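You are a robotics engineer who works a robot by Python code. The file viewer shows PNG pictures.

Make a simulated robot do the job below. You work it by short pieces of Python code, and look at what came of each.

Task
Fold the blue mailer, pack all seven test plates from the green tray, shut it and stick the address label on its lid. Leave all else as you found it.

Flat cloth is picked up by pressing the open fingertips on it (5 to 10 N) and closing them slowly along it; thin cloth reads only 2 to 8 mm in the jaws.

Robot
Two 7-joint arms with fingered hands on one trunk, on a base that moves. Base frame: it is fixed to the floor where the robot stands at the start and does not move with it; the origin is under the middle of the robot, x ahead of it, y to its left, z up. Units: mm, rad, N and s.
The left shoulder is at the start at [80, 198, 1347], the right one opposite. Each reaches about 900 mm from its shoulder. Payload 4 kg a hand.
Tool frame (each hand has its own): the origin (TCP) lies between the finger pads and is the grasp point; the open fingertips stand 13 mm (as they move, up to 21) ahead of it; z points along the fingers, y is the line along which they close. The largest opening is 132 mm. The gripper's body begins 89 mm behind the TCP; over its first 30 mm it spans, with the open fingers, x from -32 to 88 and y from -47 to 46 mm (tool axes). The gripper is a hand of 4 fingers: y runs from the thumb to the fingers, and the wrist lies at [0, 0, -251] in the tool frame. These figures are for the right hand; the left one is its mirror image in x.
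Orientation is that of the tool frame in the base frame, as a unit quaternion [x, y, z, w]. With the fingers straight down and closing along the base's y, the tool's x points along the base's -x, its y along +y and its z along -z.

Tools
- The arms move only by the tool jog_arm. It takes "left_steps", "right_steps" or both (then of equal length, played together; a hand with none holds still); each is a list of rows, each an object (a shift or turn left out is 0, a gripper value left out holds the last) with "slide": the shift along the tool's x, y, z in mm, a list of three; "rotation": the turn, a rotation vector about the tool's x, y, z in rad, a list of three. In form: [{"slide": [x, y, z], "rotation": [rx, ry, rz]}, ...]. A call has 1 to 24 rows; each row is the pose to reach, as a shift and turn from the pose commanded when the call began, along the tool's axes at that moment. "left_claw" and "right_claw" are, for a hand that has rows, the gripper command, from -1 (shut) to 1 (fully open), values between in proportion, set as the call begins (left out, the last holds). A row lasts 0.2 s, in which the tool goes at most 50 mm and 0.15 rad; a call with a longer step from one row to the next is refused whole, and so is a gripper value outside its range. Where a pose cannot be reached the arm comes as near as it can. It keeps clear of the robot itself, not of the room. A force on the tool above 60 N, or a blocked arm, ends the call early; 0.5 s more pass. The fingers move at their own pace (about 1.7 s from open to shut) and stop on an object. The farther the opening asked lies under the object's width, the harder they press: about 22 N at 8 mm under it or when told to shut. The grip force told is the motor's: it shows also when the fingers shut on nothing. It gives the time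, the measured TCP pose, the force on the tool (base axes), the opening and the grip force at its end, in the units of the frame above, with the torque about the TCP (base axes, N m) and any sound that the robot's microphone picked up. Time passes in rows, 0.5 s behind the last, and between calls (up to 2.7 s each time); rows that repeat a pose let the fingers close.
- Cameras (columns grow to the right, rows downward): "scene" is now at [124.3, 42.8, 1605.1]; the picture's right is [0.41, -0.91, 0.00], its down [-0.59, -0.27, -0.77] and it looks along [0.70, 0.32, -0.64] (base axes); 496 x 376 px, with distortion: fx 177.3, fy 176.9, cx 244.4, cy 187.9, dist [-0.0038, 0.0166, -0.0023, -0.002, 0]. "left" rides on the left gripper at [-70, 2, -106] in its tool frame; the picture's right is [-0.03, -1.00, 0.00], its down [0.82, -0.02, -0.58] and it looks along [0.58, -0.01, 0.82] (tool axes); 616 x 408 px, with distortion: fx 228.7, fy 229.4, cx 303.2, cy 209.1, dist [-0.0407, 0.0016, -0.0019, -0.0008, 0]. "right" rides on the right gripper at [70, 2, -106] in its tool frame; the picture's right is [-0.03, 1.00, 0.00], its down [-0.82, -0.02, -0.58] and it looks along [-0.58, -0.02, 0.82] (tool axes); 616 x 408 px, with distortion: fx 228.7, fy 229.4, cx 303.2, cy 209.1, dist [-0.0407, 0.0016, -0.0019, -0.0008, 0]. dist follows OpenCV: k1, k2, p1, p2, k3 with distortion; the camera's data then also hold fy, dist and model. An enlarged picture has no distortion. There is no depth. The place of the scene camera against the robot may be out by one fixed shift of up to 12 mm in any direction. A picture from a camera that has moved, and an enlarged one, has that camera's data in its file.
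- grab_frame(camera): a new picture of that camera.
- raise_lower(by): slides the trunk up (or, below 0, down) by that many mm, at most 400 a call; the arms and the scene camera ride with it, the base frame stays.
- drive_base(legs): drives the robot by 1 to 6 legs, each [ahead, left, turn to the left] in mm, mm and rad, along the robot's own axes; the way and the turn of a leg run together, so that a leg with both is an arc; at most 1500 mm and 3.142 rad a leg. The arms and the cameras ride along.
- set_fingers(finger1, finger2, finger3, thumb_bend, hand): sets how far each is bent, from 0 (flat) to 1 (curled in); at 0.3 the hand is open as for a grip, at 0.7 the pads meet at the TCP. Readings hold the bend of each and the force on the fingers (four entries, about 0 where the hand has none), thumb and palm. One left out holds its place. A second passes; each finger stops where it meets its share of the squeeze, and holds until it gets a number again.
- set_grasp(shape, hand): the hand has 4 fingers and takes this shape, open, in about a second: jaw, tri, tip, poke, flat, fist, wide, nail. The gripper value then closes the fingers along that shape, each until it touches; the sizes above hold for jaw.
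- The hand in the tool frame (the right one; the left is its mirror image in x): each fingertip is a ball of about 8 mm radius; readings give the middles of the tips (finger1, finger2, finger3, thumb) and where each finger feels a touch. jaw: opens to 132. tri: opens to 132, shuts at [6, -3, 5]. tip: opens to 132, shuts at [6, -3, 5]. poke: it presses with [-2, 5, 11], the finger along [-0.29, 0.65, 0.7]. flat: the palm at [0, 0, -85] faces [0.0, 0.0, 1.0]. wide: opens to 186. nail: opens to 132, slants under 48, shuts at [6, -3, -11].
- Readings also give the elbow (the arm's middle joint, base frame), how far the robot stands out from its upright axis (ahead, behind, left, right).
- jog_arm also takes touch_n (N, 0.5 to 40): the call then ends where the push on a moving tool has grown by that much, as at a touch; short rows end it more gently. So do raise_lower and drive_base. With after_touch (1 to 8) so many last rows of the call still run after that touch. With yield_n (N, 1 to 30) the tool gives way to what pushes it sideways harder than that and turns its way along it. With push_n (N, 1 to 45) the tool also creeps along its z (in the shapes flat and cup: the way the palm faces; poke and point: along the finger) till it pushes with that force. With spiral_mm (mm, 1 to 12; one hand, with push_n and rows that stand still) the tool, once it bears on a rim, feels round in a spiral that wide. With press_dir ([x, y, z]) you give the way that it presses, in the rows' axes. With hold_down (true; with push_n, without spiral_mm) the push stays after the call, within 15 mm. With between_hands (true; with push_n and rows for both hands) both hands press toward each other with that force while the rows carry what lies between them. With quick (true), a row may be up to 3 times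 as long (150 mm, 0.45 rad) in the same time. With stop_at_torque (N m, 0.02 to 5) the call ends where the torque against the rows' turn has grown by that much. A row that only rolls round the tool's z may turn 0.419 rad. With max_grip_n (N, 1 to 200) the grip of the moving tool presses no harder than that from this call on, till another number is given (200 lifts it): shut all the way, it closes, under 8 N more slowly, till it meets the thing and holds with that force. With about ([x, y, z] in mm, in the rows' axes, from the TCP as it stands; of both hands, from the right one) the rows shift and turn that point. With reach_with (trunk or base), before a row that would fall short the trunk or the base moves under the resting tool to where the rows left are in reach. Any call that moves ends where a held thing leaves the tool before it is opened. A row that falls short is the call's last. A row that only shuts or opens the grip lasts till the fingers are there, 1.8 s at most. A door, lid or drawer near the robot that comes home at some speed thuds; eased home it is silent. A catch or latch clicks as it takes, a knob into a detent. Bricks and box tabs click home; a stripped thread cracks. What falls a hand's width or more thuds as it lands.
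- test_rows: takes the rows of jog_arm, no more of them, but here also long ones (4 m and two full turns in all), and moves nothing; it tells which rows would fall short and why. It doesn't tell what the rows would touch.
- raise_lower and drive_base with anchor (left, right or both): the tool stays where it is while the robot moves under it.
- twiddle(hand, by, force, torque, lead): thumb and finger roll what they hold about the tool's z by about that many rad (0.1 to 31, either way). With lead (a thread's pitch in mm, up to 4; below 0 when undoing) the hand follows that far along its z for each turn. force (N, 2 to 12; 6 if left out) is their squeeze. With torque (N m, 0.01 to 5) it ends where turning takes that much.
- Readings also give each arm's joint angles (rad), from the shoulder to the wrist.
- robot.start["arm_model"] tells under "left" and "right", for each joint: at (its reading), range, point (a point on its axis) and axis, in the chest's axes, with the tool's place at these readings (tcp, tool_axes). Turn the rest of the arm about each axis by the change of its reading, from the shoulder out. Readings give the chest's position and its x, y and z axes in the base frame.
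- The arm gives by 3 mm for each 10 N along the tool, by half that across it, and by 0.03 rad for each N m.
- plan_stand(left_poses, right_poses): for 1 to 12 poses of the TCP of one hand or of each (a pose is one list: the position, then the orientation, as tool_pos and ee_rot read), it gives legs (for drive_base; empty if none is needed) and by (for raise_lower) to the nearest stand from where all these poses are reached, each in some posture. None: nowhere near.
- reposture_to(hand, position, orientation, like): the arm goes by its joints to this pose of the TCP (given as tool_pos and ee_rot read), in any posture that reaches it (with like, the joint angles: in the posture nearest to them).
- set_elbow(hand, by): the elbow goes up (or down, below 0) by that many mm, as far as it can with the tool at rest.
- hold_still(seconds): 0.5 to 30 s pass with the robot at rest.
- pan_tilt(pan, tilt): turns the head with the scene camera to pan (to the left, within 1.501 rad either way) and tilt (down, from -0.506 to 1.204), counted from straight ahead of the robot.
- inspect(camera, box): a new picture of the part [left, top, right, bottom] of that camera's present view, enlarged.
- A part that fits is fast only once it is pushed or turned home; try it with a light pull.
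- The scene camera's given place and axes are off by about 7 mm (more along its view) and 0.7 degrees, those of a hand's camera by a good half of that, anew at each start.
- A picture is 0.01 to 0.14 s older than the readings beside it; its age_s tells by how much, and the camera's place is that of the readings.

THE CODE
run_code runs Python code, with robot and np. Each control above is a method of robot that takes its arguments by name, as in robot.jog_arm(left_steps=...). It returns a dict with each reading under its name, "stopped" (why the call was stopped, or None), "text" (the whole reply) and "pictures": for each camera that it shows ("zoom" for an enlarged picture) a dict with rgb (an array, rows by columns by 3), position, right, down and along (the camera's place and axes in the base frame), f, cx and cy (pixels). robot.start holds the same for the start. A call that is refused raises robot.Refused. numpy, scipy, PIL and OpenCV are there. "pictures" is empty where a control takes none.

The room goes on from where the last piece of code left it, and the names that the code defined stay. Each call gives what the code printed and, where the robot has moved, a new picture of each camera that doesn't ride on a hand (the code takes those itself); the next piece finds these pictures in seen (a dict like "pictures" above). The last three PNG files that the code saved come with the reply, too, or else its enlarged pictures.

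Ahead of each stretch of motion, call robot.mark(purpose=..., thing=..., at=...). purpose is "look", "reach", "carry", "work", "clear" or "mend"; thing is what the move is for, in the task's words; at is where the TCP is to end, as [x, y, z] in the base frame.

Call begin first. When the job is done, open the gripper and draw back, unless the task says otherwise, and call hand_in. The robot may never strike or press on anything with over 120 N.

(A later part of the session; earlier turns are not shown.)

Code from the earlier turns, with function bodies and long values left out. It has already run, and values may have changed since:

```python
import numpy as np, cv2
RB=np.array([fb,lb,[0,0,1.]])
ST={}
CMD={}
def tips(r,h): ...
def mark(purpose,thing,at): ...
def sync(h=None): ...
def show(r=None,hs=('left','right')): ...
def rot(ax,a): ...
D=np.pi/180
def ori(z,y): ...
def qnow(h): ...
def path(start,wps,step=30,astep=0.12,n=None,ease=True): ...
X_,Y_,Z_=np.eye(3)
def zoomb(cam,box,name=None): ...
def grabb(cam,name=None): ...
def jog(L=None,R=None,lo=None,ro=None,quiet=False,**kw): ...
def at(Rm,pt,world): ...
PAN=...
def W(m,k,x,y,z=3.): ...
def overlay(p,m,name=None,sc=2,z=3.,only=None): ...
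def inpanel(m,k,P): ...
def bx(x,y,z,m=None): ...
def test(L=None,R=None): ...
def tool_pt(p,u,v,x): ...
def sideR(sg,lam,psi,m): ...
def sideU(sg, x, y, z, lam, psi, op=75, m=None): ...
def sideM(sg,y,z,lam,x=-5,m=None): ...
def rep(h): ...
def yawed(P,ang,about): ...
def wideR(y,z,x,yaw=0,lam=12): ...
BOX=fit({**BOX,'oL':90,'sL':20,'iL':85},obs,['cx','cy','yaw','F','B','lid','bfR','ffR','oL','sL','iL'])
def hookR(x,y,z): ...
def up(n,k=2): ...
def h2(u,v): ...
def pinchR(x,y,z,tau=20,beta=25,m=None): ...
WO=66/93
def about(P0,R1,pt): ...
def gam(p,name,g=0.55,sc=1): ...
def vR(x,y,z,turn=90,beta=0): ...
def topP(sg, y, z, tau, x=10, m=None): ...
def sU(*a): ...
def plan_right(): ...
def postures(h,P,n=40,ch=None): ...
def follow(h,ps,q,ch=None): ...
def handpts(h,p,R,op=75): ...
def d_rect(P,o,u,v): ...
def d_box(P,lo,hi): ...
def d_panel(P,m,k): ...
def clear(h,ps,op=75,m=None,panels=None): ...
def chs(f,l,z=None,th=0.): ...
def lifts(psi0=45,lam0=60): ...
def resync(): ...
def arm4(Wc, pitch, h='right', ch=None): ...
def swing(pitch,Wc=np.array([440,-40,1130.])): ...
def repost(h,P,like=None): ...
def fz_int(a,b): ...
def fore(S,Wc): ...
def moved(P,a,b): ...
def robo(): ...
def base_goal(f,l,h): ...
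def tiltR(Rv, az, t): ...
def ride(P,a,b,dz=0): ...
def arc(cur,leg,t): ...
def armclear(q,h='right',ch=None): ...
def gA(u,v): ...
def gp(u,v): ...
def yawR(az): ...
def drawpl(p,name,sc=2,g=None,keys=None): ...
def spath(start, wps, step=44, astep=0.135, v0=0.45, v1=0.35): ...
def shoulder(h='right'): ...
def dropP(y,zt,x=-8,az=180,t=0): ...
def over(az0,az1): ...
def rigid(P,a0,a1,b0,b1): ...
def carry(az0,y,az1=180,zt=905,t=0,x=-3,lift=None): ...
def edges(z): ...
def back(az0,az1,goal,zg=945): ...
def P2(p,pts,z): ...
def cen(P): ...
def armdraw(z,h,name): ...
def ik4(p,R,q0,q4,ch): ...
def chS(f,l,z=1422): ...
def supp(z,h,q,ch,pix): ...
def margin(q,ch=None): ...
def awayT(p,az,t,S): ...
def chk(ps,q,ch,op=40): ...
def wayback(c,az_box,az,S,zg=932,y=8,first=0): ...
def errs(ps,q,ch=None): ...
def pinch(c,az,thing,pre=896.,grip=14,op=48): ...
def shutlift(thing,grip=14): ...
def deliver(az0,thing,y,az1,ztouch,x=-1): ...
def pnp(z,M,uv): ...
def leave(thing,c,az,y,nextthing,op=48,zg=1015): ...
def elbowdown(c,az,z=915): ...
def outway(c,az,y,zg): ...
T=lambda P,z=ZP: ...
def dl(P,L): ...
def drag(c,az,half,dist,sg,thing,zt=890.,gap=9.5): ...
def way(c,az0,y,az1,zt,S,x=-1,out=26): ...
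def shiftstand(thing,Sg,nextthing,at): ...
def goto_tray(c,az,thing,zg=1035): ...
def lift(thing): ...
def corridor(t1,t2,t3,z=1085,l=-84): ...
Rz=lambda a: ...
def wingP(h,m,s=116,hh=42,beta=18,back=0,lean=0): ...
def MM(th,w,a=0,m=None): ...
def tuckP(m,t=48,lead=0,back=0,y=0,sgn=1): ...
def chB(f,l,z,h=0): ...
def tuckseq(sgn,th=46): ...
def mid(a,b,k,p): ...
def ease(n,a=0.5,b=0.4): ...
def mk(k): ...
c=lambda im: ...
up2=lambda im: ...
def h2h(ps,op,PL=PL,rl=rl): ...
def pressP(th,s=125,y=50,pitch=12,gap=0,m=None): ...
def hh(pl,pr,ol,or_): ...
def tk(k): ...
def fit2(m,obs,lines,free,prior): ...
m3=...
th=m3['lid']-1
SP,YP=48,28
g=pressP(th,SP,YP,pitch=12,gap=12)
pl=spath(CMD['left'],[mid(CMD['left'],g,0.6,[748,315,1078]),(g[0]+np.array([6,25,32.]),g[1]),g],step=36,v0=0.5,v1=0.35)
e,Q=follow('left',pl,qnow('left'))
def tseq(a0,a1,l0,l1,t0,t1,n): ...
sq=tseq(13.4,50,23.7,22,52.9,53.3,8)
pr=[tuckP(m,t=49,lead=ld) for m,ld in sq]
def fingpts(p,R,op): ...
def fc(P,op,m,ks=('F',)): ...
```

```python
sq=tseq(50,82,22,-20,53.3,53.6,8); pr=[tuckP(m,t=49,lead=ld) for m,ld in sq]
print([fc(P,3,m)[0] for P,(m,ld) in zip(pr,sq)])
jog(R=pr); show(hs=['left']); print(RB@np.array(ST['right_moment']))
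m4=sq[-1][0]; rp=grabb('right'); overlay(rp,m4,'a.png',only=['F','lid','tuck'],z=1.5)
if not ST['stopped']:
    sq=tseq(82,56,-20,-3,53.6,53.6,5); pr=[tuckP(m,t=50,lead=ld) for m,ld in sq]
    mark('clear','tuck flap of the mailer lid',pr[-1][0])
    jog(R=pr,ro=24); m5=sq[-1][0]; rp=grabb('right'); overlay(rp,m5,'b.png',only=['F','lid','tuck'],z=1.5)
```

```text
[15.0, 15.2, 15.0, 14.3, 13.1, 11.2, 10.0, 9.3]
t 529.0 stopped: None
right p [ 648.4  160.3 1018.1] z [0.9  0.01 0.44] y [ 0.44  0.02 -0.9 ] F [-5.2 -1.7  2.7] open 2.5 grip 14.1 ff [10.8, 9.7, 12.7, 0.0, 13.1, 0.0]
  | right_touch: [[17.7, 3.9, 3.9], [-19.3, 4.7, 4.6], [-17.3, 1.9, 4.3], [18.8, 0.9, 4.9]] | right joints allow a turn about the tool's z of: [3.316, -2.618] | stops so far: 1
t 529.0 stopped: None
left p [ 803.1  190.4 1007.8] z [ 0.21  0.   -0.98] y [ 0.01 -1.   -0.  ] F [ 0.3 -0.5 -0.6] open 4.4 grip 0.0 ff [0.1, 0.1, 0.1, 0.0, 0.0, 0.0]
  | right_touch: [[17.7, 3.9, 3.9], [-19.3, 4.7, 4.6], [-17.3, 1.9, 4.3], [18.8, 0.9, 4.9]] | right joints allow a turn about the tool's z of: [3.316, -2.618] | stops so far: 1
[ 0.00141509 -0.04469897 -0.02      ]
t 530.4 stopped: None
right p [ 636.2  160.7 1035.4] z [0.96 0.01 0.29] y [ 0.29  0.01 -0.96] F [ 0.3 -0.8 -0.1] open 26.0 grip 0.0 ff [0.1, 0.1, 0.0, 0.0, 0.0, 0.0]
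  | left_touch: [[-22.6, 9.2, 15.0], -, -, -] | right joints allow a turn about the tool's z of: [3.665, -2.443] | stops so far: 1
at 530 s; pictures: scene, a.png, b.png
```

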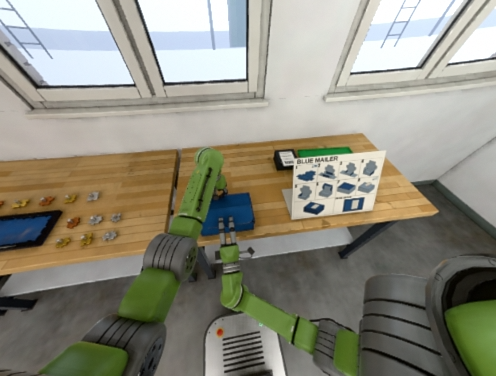

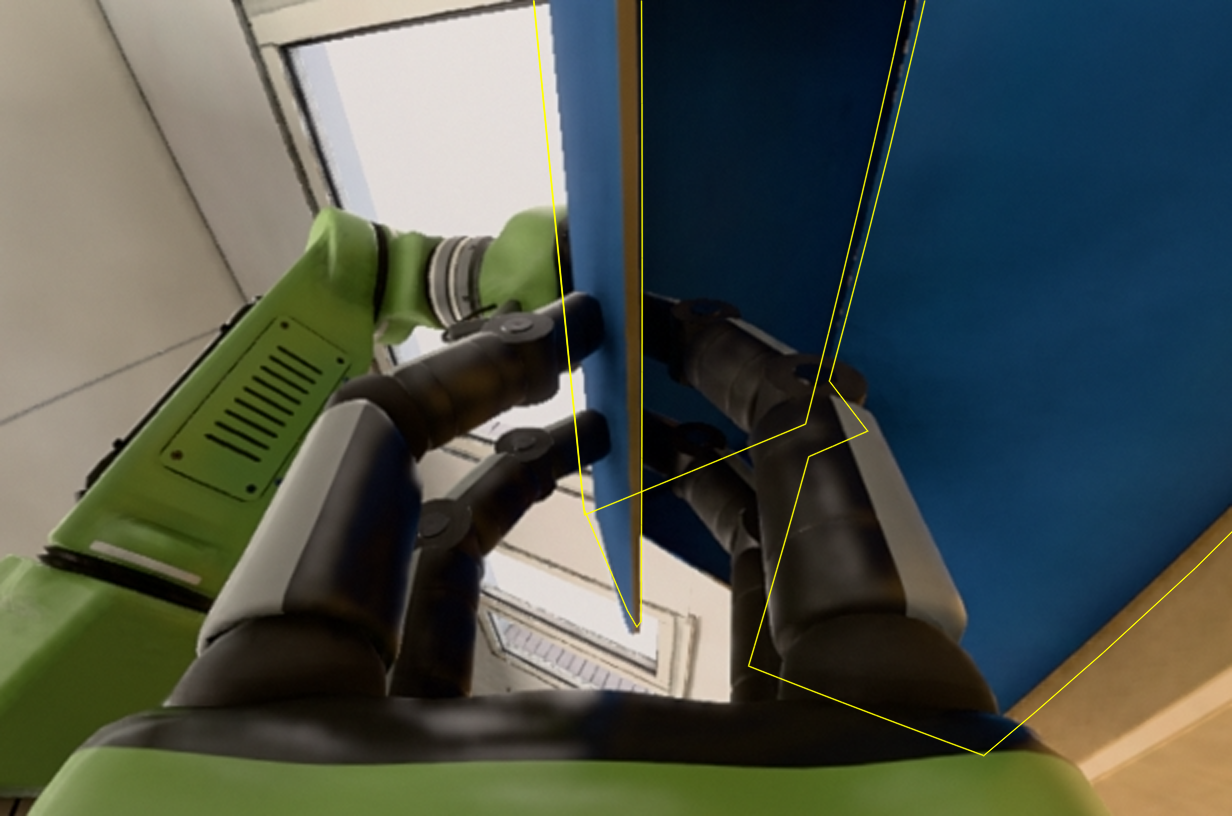

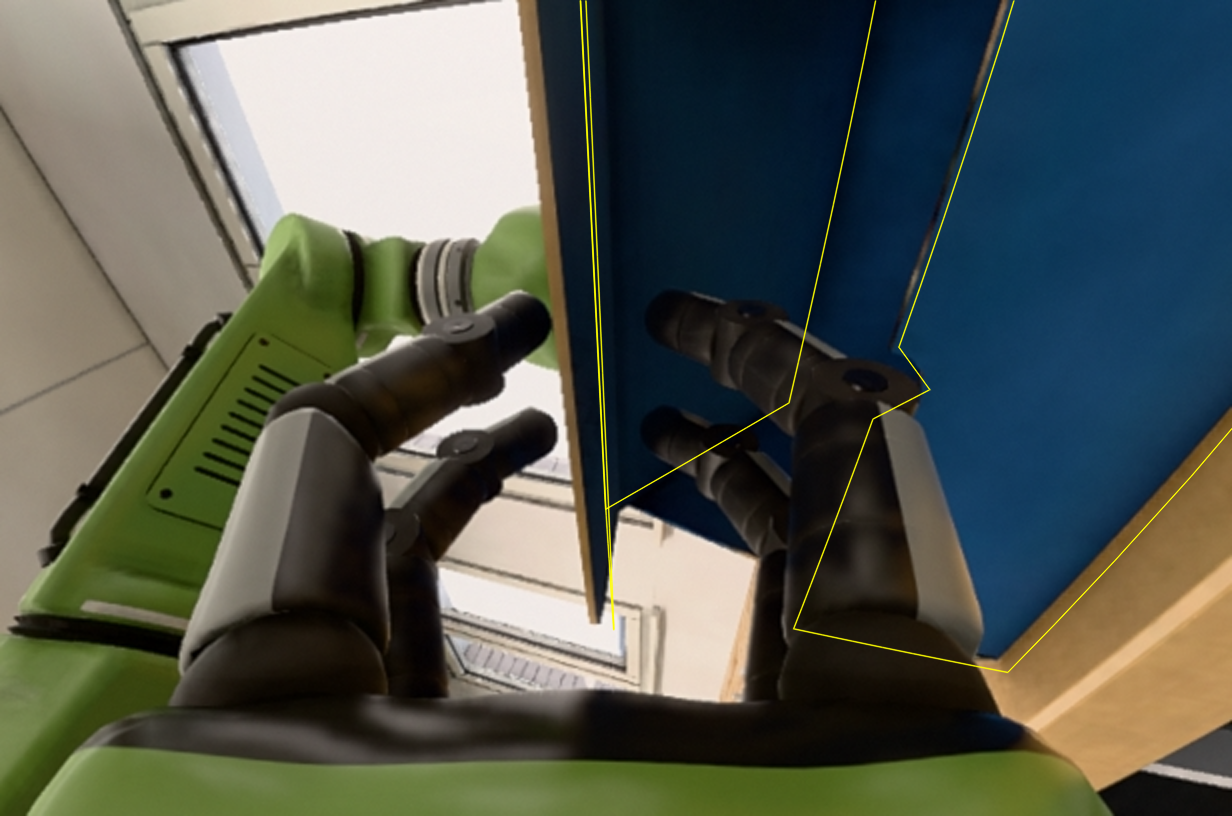

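```python
zs=zoomb('scene',[160,150,300,260]); 
m6=fit2(MM(55,88,46),[(rp,'lid',(315.5,108.5,3),h2(619,510)),(rp,'F',(-159.8,-11,0),h2(891,350)),(rp,'F',(-79.5,120,0),h2(1000,657))],
   [(rp,'tuck',(390,-90,3),(390,90,3),h2(563,330)),(rp,'tuck',(390,-90,3),(390,90,3),h2(538,30)),(rp,'tuck',(390,-90,3),(390,90,3),h2(594,560)),(rp,'F',(-159.8,-100,0),(-159.8,100,0),h2(1004,10)),(rp,'F',(-159.8,-100,0),(-159.8,100,0),h2(930,240)),(rp,'F',(-79.5,-100,0),(-79.5,100,0),h2(1200,448))],
   ['cx','cy','yaw','lid','tuck'],{'cx':3,'cy':1,'yaw':1,'lid':10,'tuck':20})
print([inpanel(m6,'lid',t).tolist() for t in tips(ST,'left')],ST['left_finger forces'],ST['left_force'])
overlay(zs,m6,'a.png',only=['F','B','sR','sL','lid','tuck']); overlay(rp,m6,'b.png',only=['F','lid','tuck'],z=3.)
for th in (55,58,60,62,64,66):
    print(th,[(a,inpanel(m6,'base',W(MM(th,88,a,m6),'tuck',390,0,0))[[0,2]].tolist()) for a in (90,100,104,108,112)])
print(inpanel(m6,'base',W(m6,'F',-159.8,20,3)),inpanel(m6,'base',W(m6,'F',-159.8,20,0)))
```

```text
{'cx': 739.2, 'cy': 161.5, 'yaw': -0.5, 'lid': 57.1, 'tuck': 42.6} res [0, 0, 1, -1, -2, 2, -2, 0, 2, -1, -1, 1]
[[208.5, 19.7, -10.0], [184.6, 20.8, -36.4], [184.6, 41.3, -35.8], [209.0, 40.3, -9.7]] [1.0, 0.0, 0.1, 0.0, 0.1, 0.0] [1.2, 0.2, 1.1]
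55 [(90, [-90.0, 111.2]), (100, [-78.9, 104.5]), (104, [-74.2, 102.4]), (108, [-69.3, 100.6]), (112, [-64.3, 99.1])]
58 [(90, [-91.3, 102.2]), (100, [-79.8, 96.1]), (104, [-75.0, 94.2]), (108, [-70.0, 92.7]), (112, [-64.9, 91.5])]
60 [(90, [-91.9, 96.2]), (100, [-80.2, 90.5]), (104, [-75.3, 88.8]), (108, [-70.3, 87.4]), (112, [-65.2, 86.4])]
62 [(90, [-92.2, 90.2]), (100, [-80.4, 84.9]), (104, [-75.4, 83.3]), (108, [-70.4, 82.1]), (112, [-65.2, 81.3])]
64 [(90, [-92.4, 84.1]), (100, [-80.4, 79.2]), (104, [-75.4, 77.9]), (108, [-70.3, 76.9]), (112, [-65.1, 76.2])]
66 [(90, [-92.4, 78.1]), (100, [-80.2, 73.6]), (104, [-75.1, 72.4]), (108, [-70.0, 71.6]), (112, [-64.8, 71.1])]
[-79.4  20.   81.8] [-82.4  20.   81.8]
at 530 s; pictures: a.png, b.png
```

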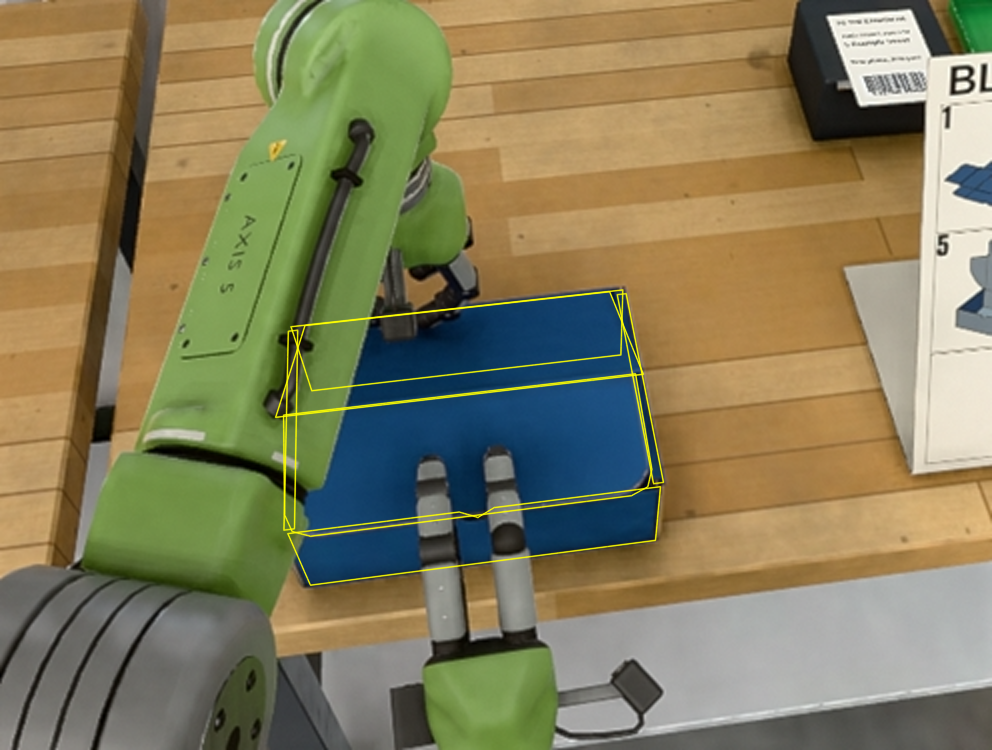

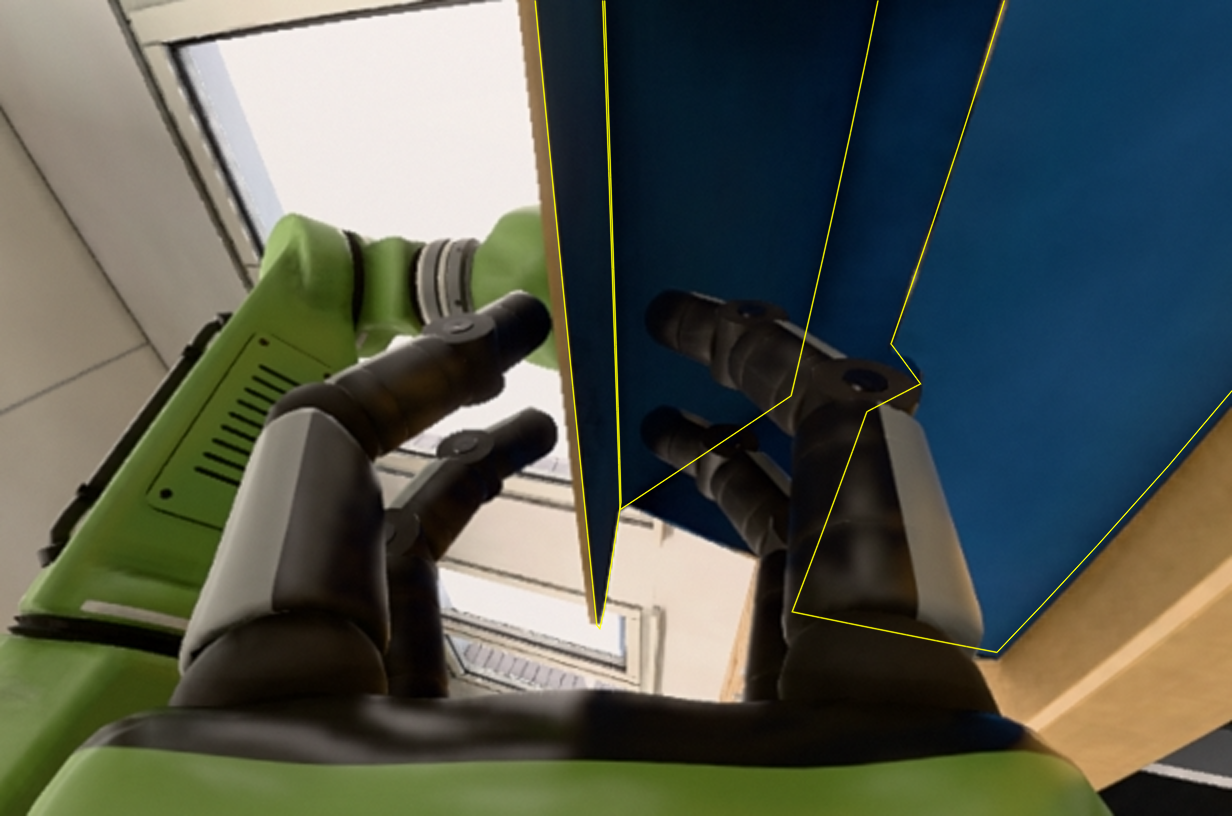

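```python
BOX.update(cx=738.3,cy=161.3,yaw=0.0); TH=55.8
def pushP(th,a,t,pitch,gap=0,y=0):
    m=MM(th,88,a); R=rot(Z_,m['yaw']*D)@rot(Y_,-pitch*D)@ori(-Z_,[-1,0,0])
    return at(R,[0,9,5],W(m,'tuck',315.5+t,y,-9-gap))
m7=MM(TH,88,43.5); p0,R0=CMD['right']; print(R0.round(2),pushP(TH,43.5,66,107)[1].round(2))
r1=path(CMD['right'],[(p0-41*R0[:,2]+np.array([0,0,8.]),rot(Y_,8*D)@R0)],step=16)
print([fc(P,26,m7,('tuck','F')) for P in r1])
r2=spath(r1[-1],[pushP(TH,43.5,90,82,gap=6),pushP(TH,43.5,69,64,gap=7)],step=20,astep=0.135,v0=0.6,v1=0.6)
print([fc(P,o,m7,('tuck',))[0] for P,o in zip(r2,[20,10]+[2]*20)])
aa=43.5+ease(11,0.6,0.4)*(106-43.5); r3=[pushP(np.interp(a,[44,106],[TH,57]),a,np.interp(a,[44,85,106],[66,66,64]),np.interp(a,[44,106],[62,84])) for a in aa]
print([fc(P,2,m7)[0] for P in r3], hh([CMD['left']],r1+r2+r3,4,10))
e,Q=follow('right',r1+r2+r3,qnow('right')); print(e,Q[:,5].max()); ok=test(R=r1+r2+r3)
```

```text
[[ 0.02  0.29  0.96]
 [-1.    0.01  0.01]
 [-0.   -0.96  0.29]] [[ 0.    0.29  0.96]
 [-1.    0.    0.  ]
 [ 0.   -0.96  0.29]]
[[7.6, 43.3], [8.4, 51.7], [10.6, 58.2], [14.0, 62.2]]
[10.2, 8.8, 13.8, 12.6, 9.0, 8.0]
[80.6, 74.3, 66.5, 58.5, 50.5, 42.6, 35.0, 28.4, 22.9, 19.2, 17.3] [62, 74, 85, 91, 88, 84, 81, 75, 63, 55, 54, 57, 60, 62, 65, 67, 68, 69, 69, 69, 69]
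0.2587314460759643 -1.0647927931755519
every row is in reach
at 530 s; pictures: scene
```

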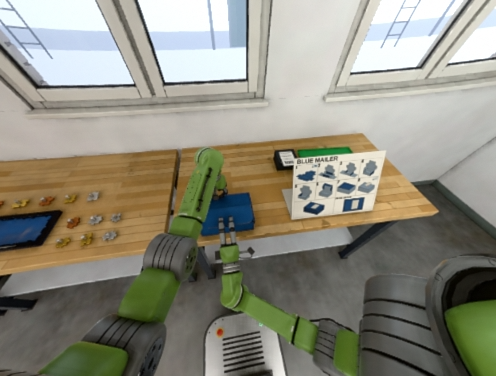

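```python
mark('work','tuck flap of the mailer lid',r3[-1][0])
jog(R=r1,quiet=True)
jog(R=r2+r3[:7],ro=2); show(hs=['left']); print(aa[6])
m8=MM(np.interp(aa[6],[44,106],[TH,57]),88,aa[6])
rp=grabb('right'); overlay(rp,m8,'b.png',only=['F','lid','tuck'],z=0.)
zs=zoomb('scene',[160,150,300,260]); overlay(zs,m8,'a.png',only=['F','B','sR','sL','lid','tuck'])
```

```text
t 534.5 stopped: None
right p [ 634.9  161.3 1012.8] z [ 0.97 -0.   -0.23] y [-0.23  0.01 -0.97] F [-3.4 -0.9  1.7] open 0.0 grip 14.3 ff [0.0, 0.1, 0.0, 0.1, 0.0, 0.0]
  | right joints allow a turn about the tool's z of: [4.363, -1.571] | stops so far: 1
t 534.5 stopped: None
left p [ 802.7  192.1 1007.9] z [ 0.21  0.   -0.98] y [ 0.01 -1.   -0.  ] F [-1.3 -0.2 -0.3] open 4.0 grip 0.1 ff [0.1, 0.0, 0.1, 0.0, 0.0, 0.0]
  | right joints allow a turn about the tool's z of: [4.363, -1.571] | stops so far: 1
85.60526315789474
at 535 s; pictures: scene, b.png, a.png
```

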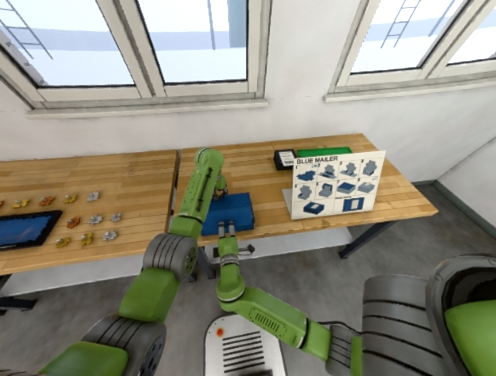

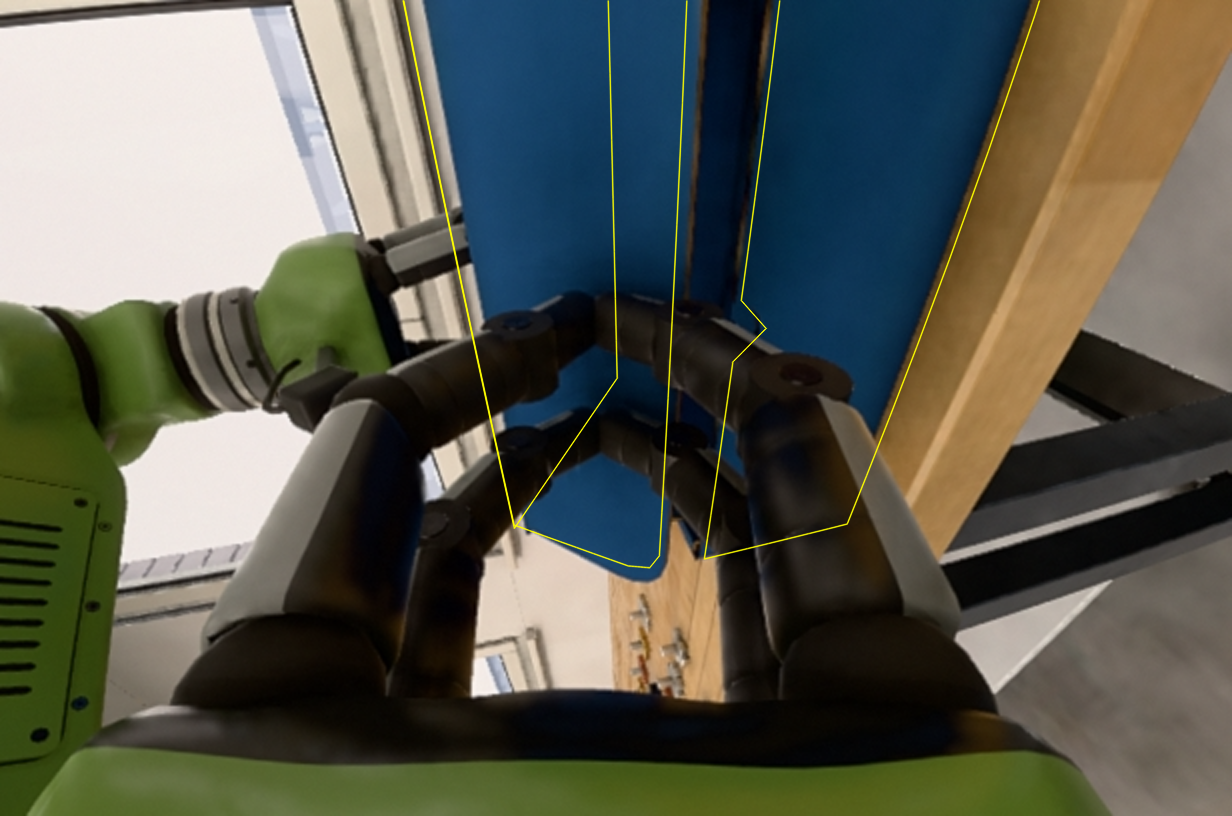

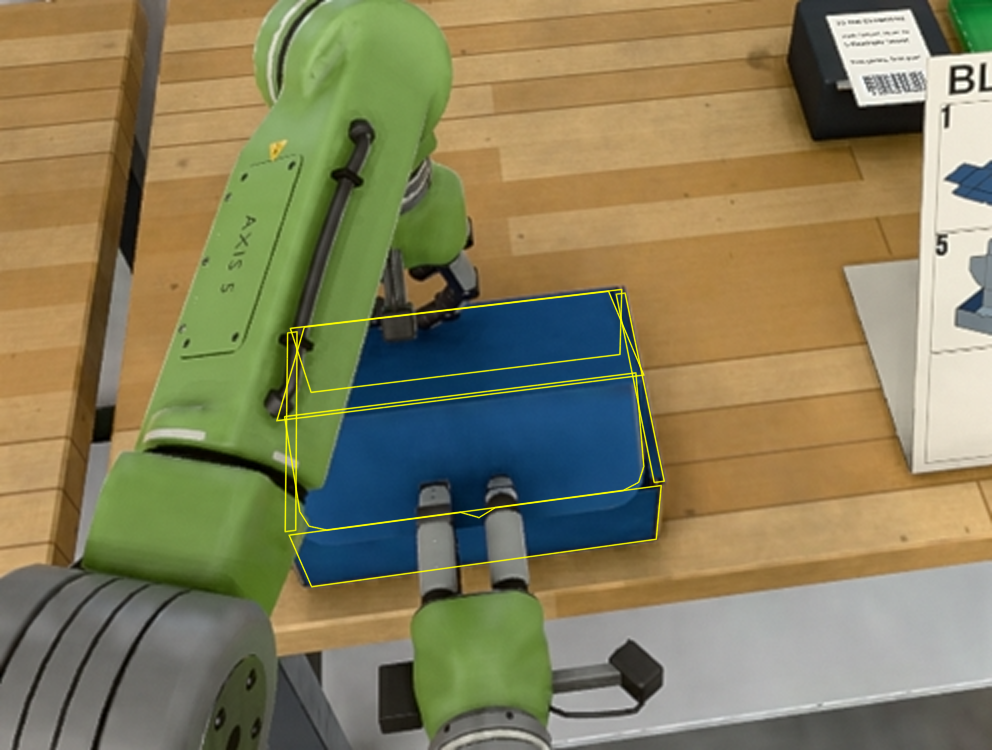

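```python
m9=fit2(MM(59,88,78),[(rp,'lid',(315.5,108.5,0),h2(520,530)),(rp,'F',(-159.8,118,0),h2(700,557))],
   [(rp,'tuck',(390,-90,0),(390,90,0),h2(700,20)),(rp,'tuck',(390,-90,0),(390,90,0),h2(688,250)),(rp,'tuck',(390,-90,0),(390,90,0),h2(670,520)),(rp,'tuck',(315.5,104,0),(376,104,0),h2(600,566)),(rp,'lid',(315.5,-100,0),(315.5,100,0),h2(428,20)),(rp,'lid',(315.5,-100,0),(315.5,100,0),h2(466,230)),
    (rp,'F',(-159.8,-100,0),(-159.8,100,0),h2(772,20)),(rp,'F',(-159.8,-100,0),(-159.8,100,0),h2(743,250)),(rp,'F',(-79.5,-100,0),(-79.5,100,0),h2(1027,20)),(rp,'F',(-79.5,-100,0),(-79.5,100,0),h2(900,375))],
   ['cx','cy','yaw','lid','tuck'],{'cx':3,'cy':1,'yaw':1,'lid':10,'tuck':20})
print([inpanel(m9,'tuck',t).tolist() for t in tips(ST,'right')],[inpanel(m9,'lid',t).tolist() for t in tips(ST,'left')])
overlay(rp,m9,'b.png',only=['F','lid','tuck'],z=0.); overlay(zs,m9,'a.png',only=['F','B','sR','sL','lid','tuck'],z=0.)
```

```text
{'cx': 740.1, 'cy': 162.1, 'yaw': 0.0, 'lid': 60.0, 'tuck': 76.9} res [3, 0, 1, 0, 0, 1, 1, -2, 0, 0, 0, -1, 0, -1]
[[375.4, -19.0, -9.7], [375.9, 17.3, -10.0], [365.9, 17.5, -14.2], [366.4, -20.7, -15.6]] [[208.8, 19.2, -12.4], [183.6, 20.0, -37.5], [183.5, 40.5, -37.1], [209.3, 39.8, -12.2]]
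at 535 s; pictures: b.png, a.png
```

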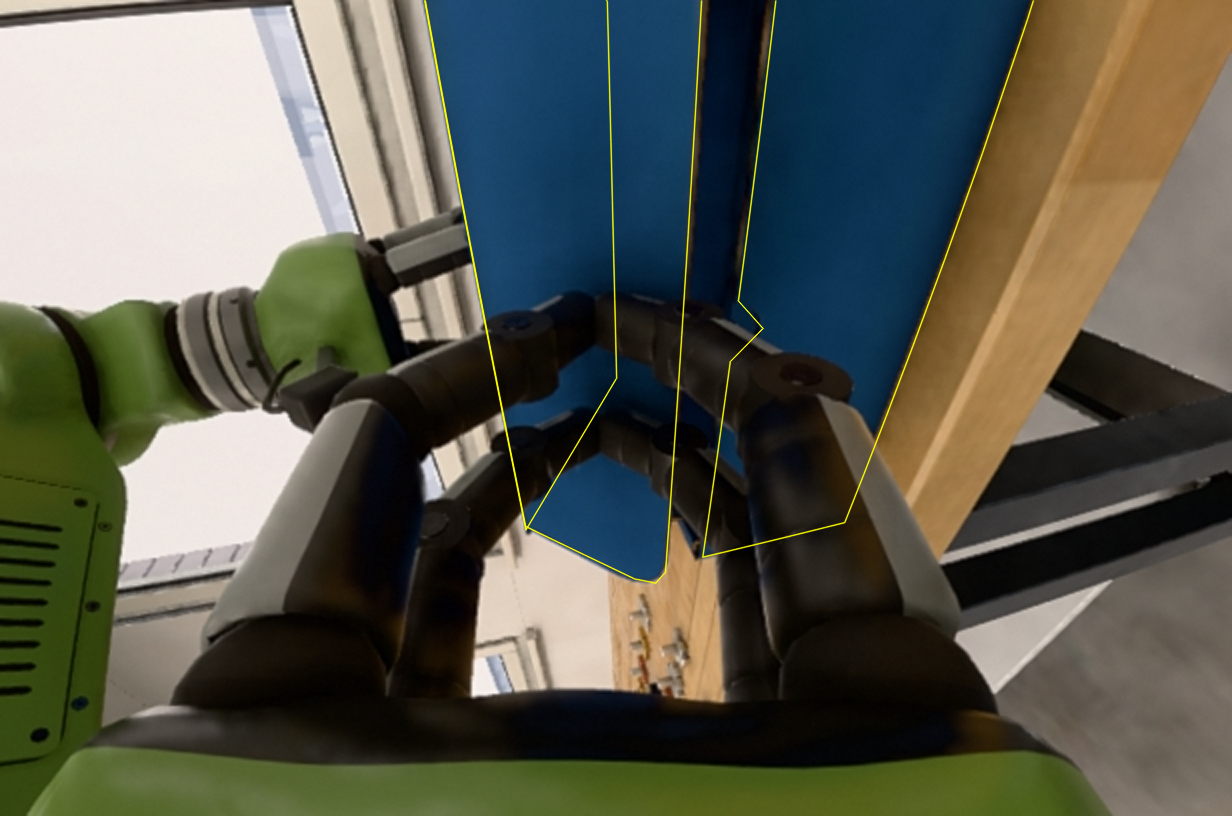

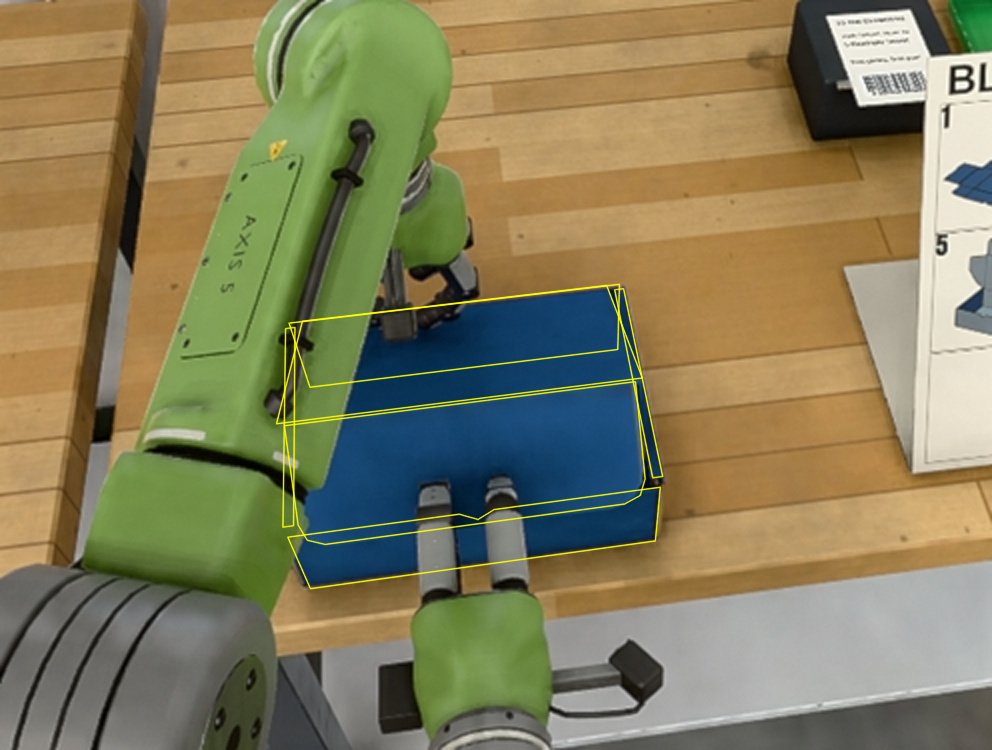

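```python
BOX.update(cx=740.0,cy=161.8,yaw=0.0); TH=59.0
aa=77+ease(7,0.6,0.4)*(107-77); r3=[pushP(TH,a,np.interp(a,[77,107],[60,57]),np.interp(a,[77,107],[77,85])) for a in aa]
print(pushP(TH,77,60,77)[0].round(1),CMD['right'][0].round(1),[fc(P,0,m9)[0] for P in r3])
sync('left'); pl=[(CMD['left'][0]+np.array([-2.0,0,-1.0]),CMD['left'][1])]
jog(L=pl,R=r3); m8=MM(TH,88,107)
rp=grabb('right'); overlay(rp,m8,'b.png',only=['F','lid','tuck'],z=0.)
zs=zoomb('scene',[180,185,280,255]); gam(zs,'a.png',0.6,2)
```

```text
[ 636.   161.8 1016.1] [ 638.3  161.3 1011.8] [38.1, 34.1, 29.6, 25.7, 22.1, 19.6, 18.3]
t 536.2 stopped: None
left p [ 801.   190.6 1007.9] z [ 0.21  0.   -0.98] y [ 0.01 -1.   -0.  ] F [ 0.2 -0.3  0.8] open 4.0 grip 0.0 ff [1.2, 0.0, 0.0, 0.0, 0.0, 0.0]
right p [657.2 164.3 999.8] z [ 1.    0.   -0.09] y [-0.09  0.01 -1.  ] F [-4.9  0.9  1.3] open 0.0 grip 14.1 ff [0.0, 0.1, 0.0, 0.0, 0.0, 0.1]
  | left_touch: [[-22.6, 8.7, 14.0], -, -, -] | left joints allow a turn about the tool's z of: [2.443, -3.665] | right joints allow a turn about the tool's z of: [4.189, -1.92] | stops so far: 1
at 536 s; pictures: scene, b.png, a.png
```

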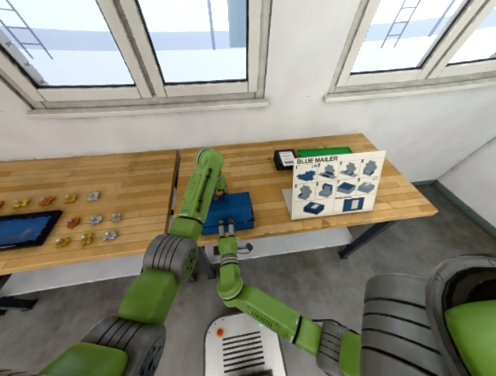

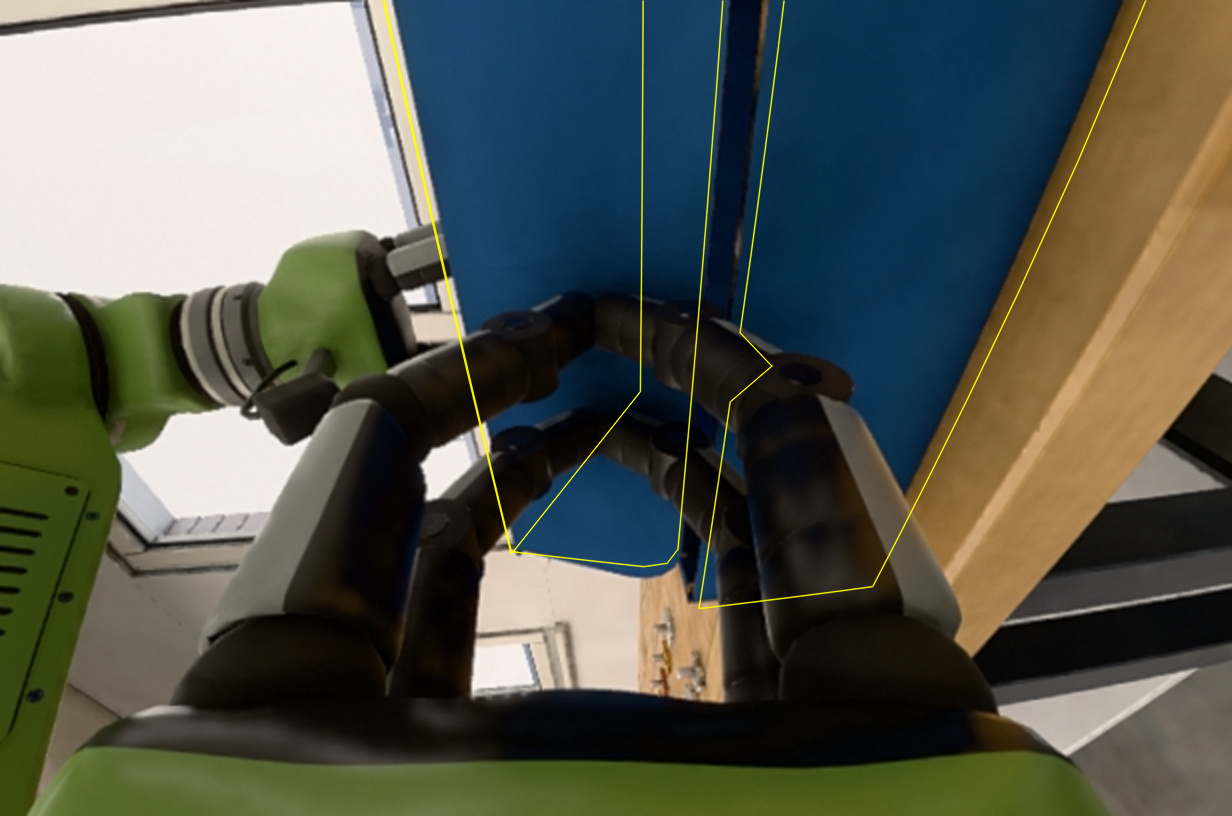

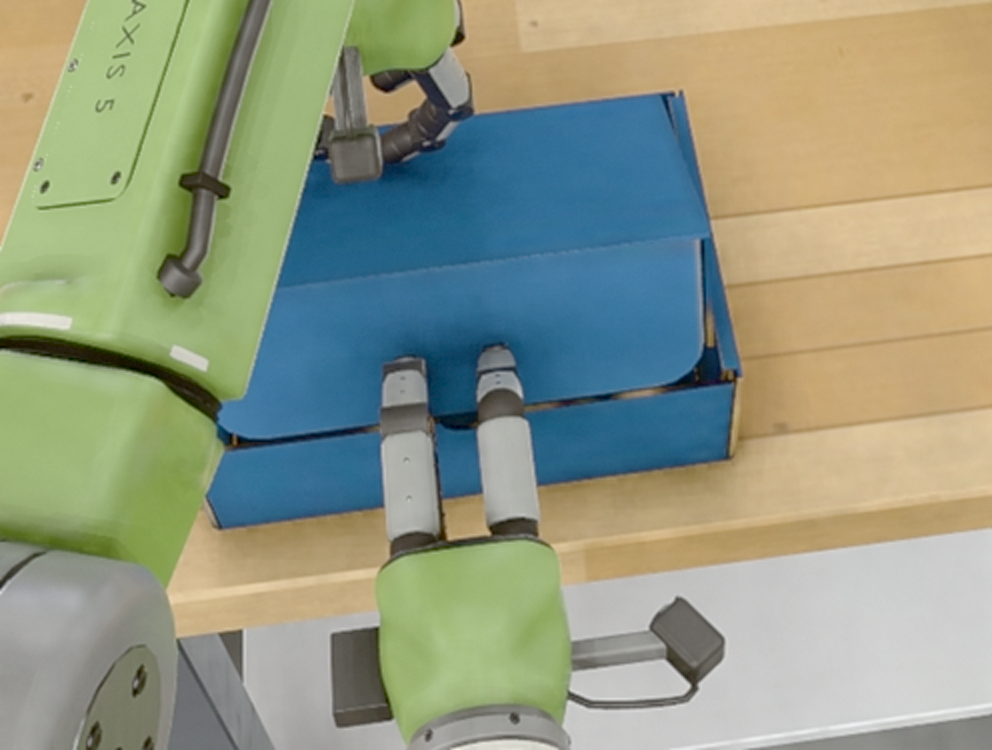

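```python
m9=fit2(MM(60,88,100),[(rp,'lid',(315.5,108.5,0),h2(514,552)),(rp,'F',(-159.8,118,0),h2(694,601))],
   [(rp,'tuck',(390,-90,0),(390,90,0),h2(728,20)),(rp,'tuck',(390,-90,0),(390,90,0),h2(709,250)),(rp,'tuck',(390,-90,0),(390,90,0),h2(684,520)),(rp,'tuck',(315.5,104,0),(376,104,0),h2(620,574)),(rp,'lid',(315.5,-100,0),(315.5,100,0),h2(396,20)),(rp,'lid',(315.5,-100,0),(315.5,100,0),h2(440,220)),
    (rp,'F',(-159.8,-100,0),(-159.8,100,0),h2(767,20)),(rp,'F',(-159.8,-100,0),(-159.8,100,0),h2(740,250)),(rp,'F',(-79.5,-100,0),(-79.5,100,0),h2(1112,20)),(rp,'F',(-79.5,-100,0),(-79.5,100,0),h2(930,435))],
   ['cx','cy','yaw','lid','tuck'],{'cx':5,'cy':1,'yaw':1,'lid':10,'tuck':20})
print([inpanel(m9,'tuck',t).tolist() for t in tips(ST,'right')],[inpanel(m9,'lid',t).tolist() for t in tips(ST,'left')])
print('tip',inpanel(m9,'base',W(m9,'tuck',390,0,0)))
overlay(rp,m9,'b.png',only=['F','lid','tuck'],z=0.); overlay(zs,m9,'a.png',only=['F','B','sR','sL','lid','tuck'],z=0.)
```

```text
{'cx': 745.2, 'cy': 163.2, 'yaw': 0.4, 'lid': 61.1, 'tuck': 97.8} res [2, -1, 1, 0, 1, 1, 0, -1, -3, -2, -2, -1, 0, -3]
[[367.6, -16.4, -10.5], [369.0, 19.8, -9.8], [358.2, 20.0, -11.5], [358.5, -18.2, -13.1]] [[214.3, 16.3, -10.0], [188.6, 16.9, -34.7], [188.4, 37.4, -34.3], [214.6, 36.9, -9.9]]
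tip [-82.9  -0.   91.2]
at 536 s; pictures: b.png, a.png
```

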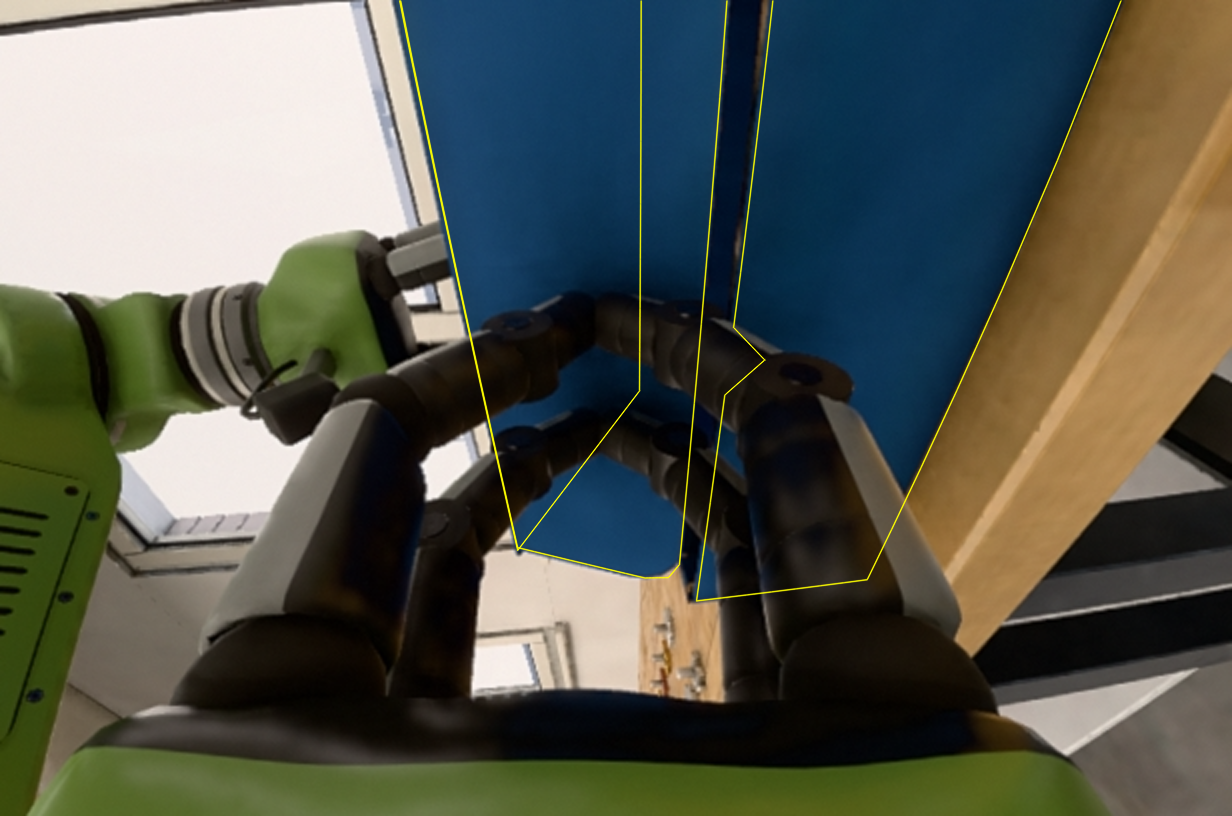

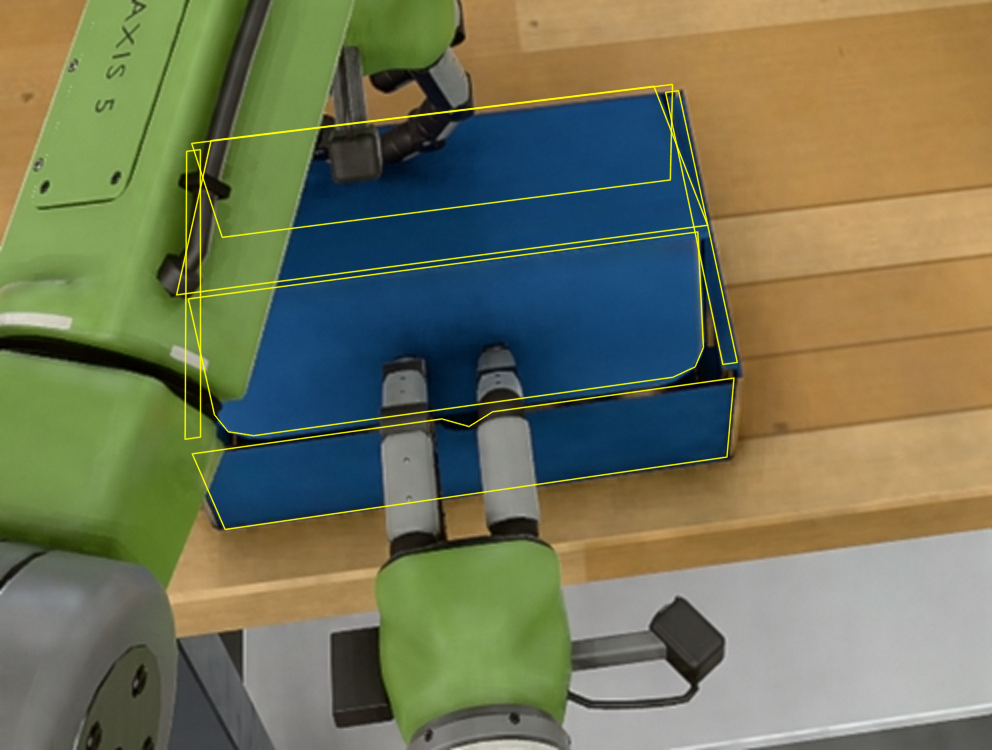

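```python
BOX.update(cx=m9['cx'],cy=m9['cy'],yaw=m9['yaw'])
p0,R0=CMD['right']
jog(R=[(p0+np.array([d,0,-0.08*d]),R0) for d in (3,6.5,9.)]); show(hs=['left'])
m8=MM(60.5,88,105)
rp=grabb('right'); overlay(rp,m8,'b.png',only=['F','lid','tuck'],z=0.)
zs=zoomb('scene',[180,185,280,255]); gam(zs,'a.png',0.6,2)
```

```text
t 537.1 stopped: None
right p [665.7 164.5 997.9] z [ 1.    0.   -0.09] y [-0.09  0.01 -1.  ] F [-4.3  1.3  0.6] open 0.0 grip 14.1 ff [0.0, 0.0, 0.0, 0.0, 0.0, 0.0]
  | left_touch: [[-23.2, 8.7, 14.1], -, -, -] | right joints allow a turn about the tool's z of: [4.189, -1.92] | stops so far: 1
t 537.1 stopped: None
left p [ 801.2  190.6 1008.2] z [ 0.21  0.   -0.98] y [ 0.01 -1.   -0.  ] F [ 1.5 -0.3  1.8] open 4.1 grip 0.0 ff [2.4, 0.1, 0.0, 0.1, 0.0, 0.0]
  | left_touch: [[-23.2, 8.7, 14.1], -, -, -] | right joints allow a turn about the tool's z of: [4.189, -1.92] | stops so far: 1
at 537 s; pictures: scene, b.png, a.png
```

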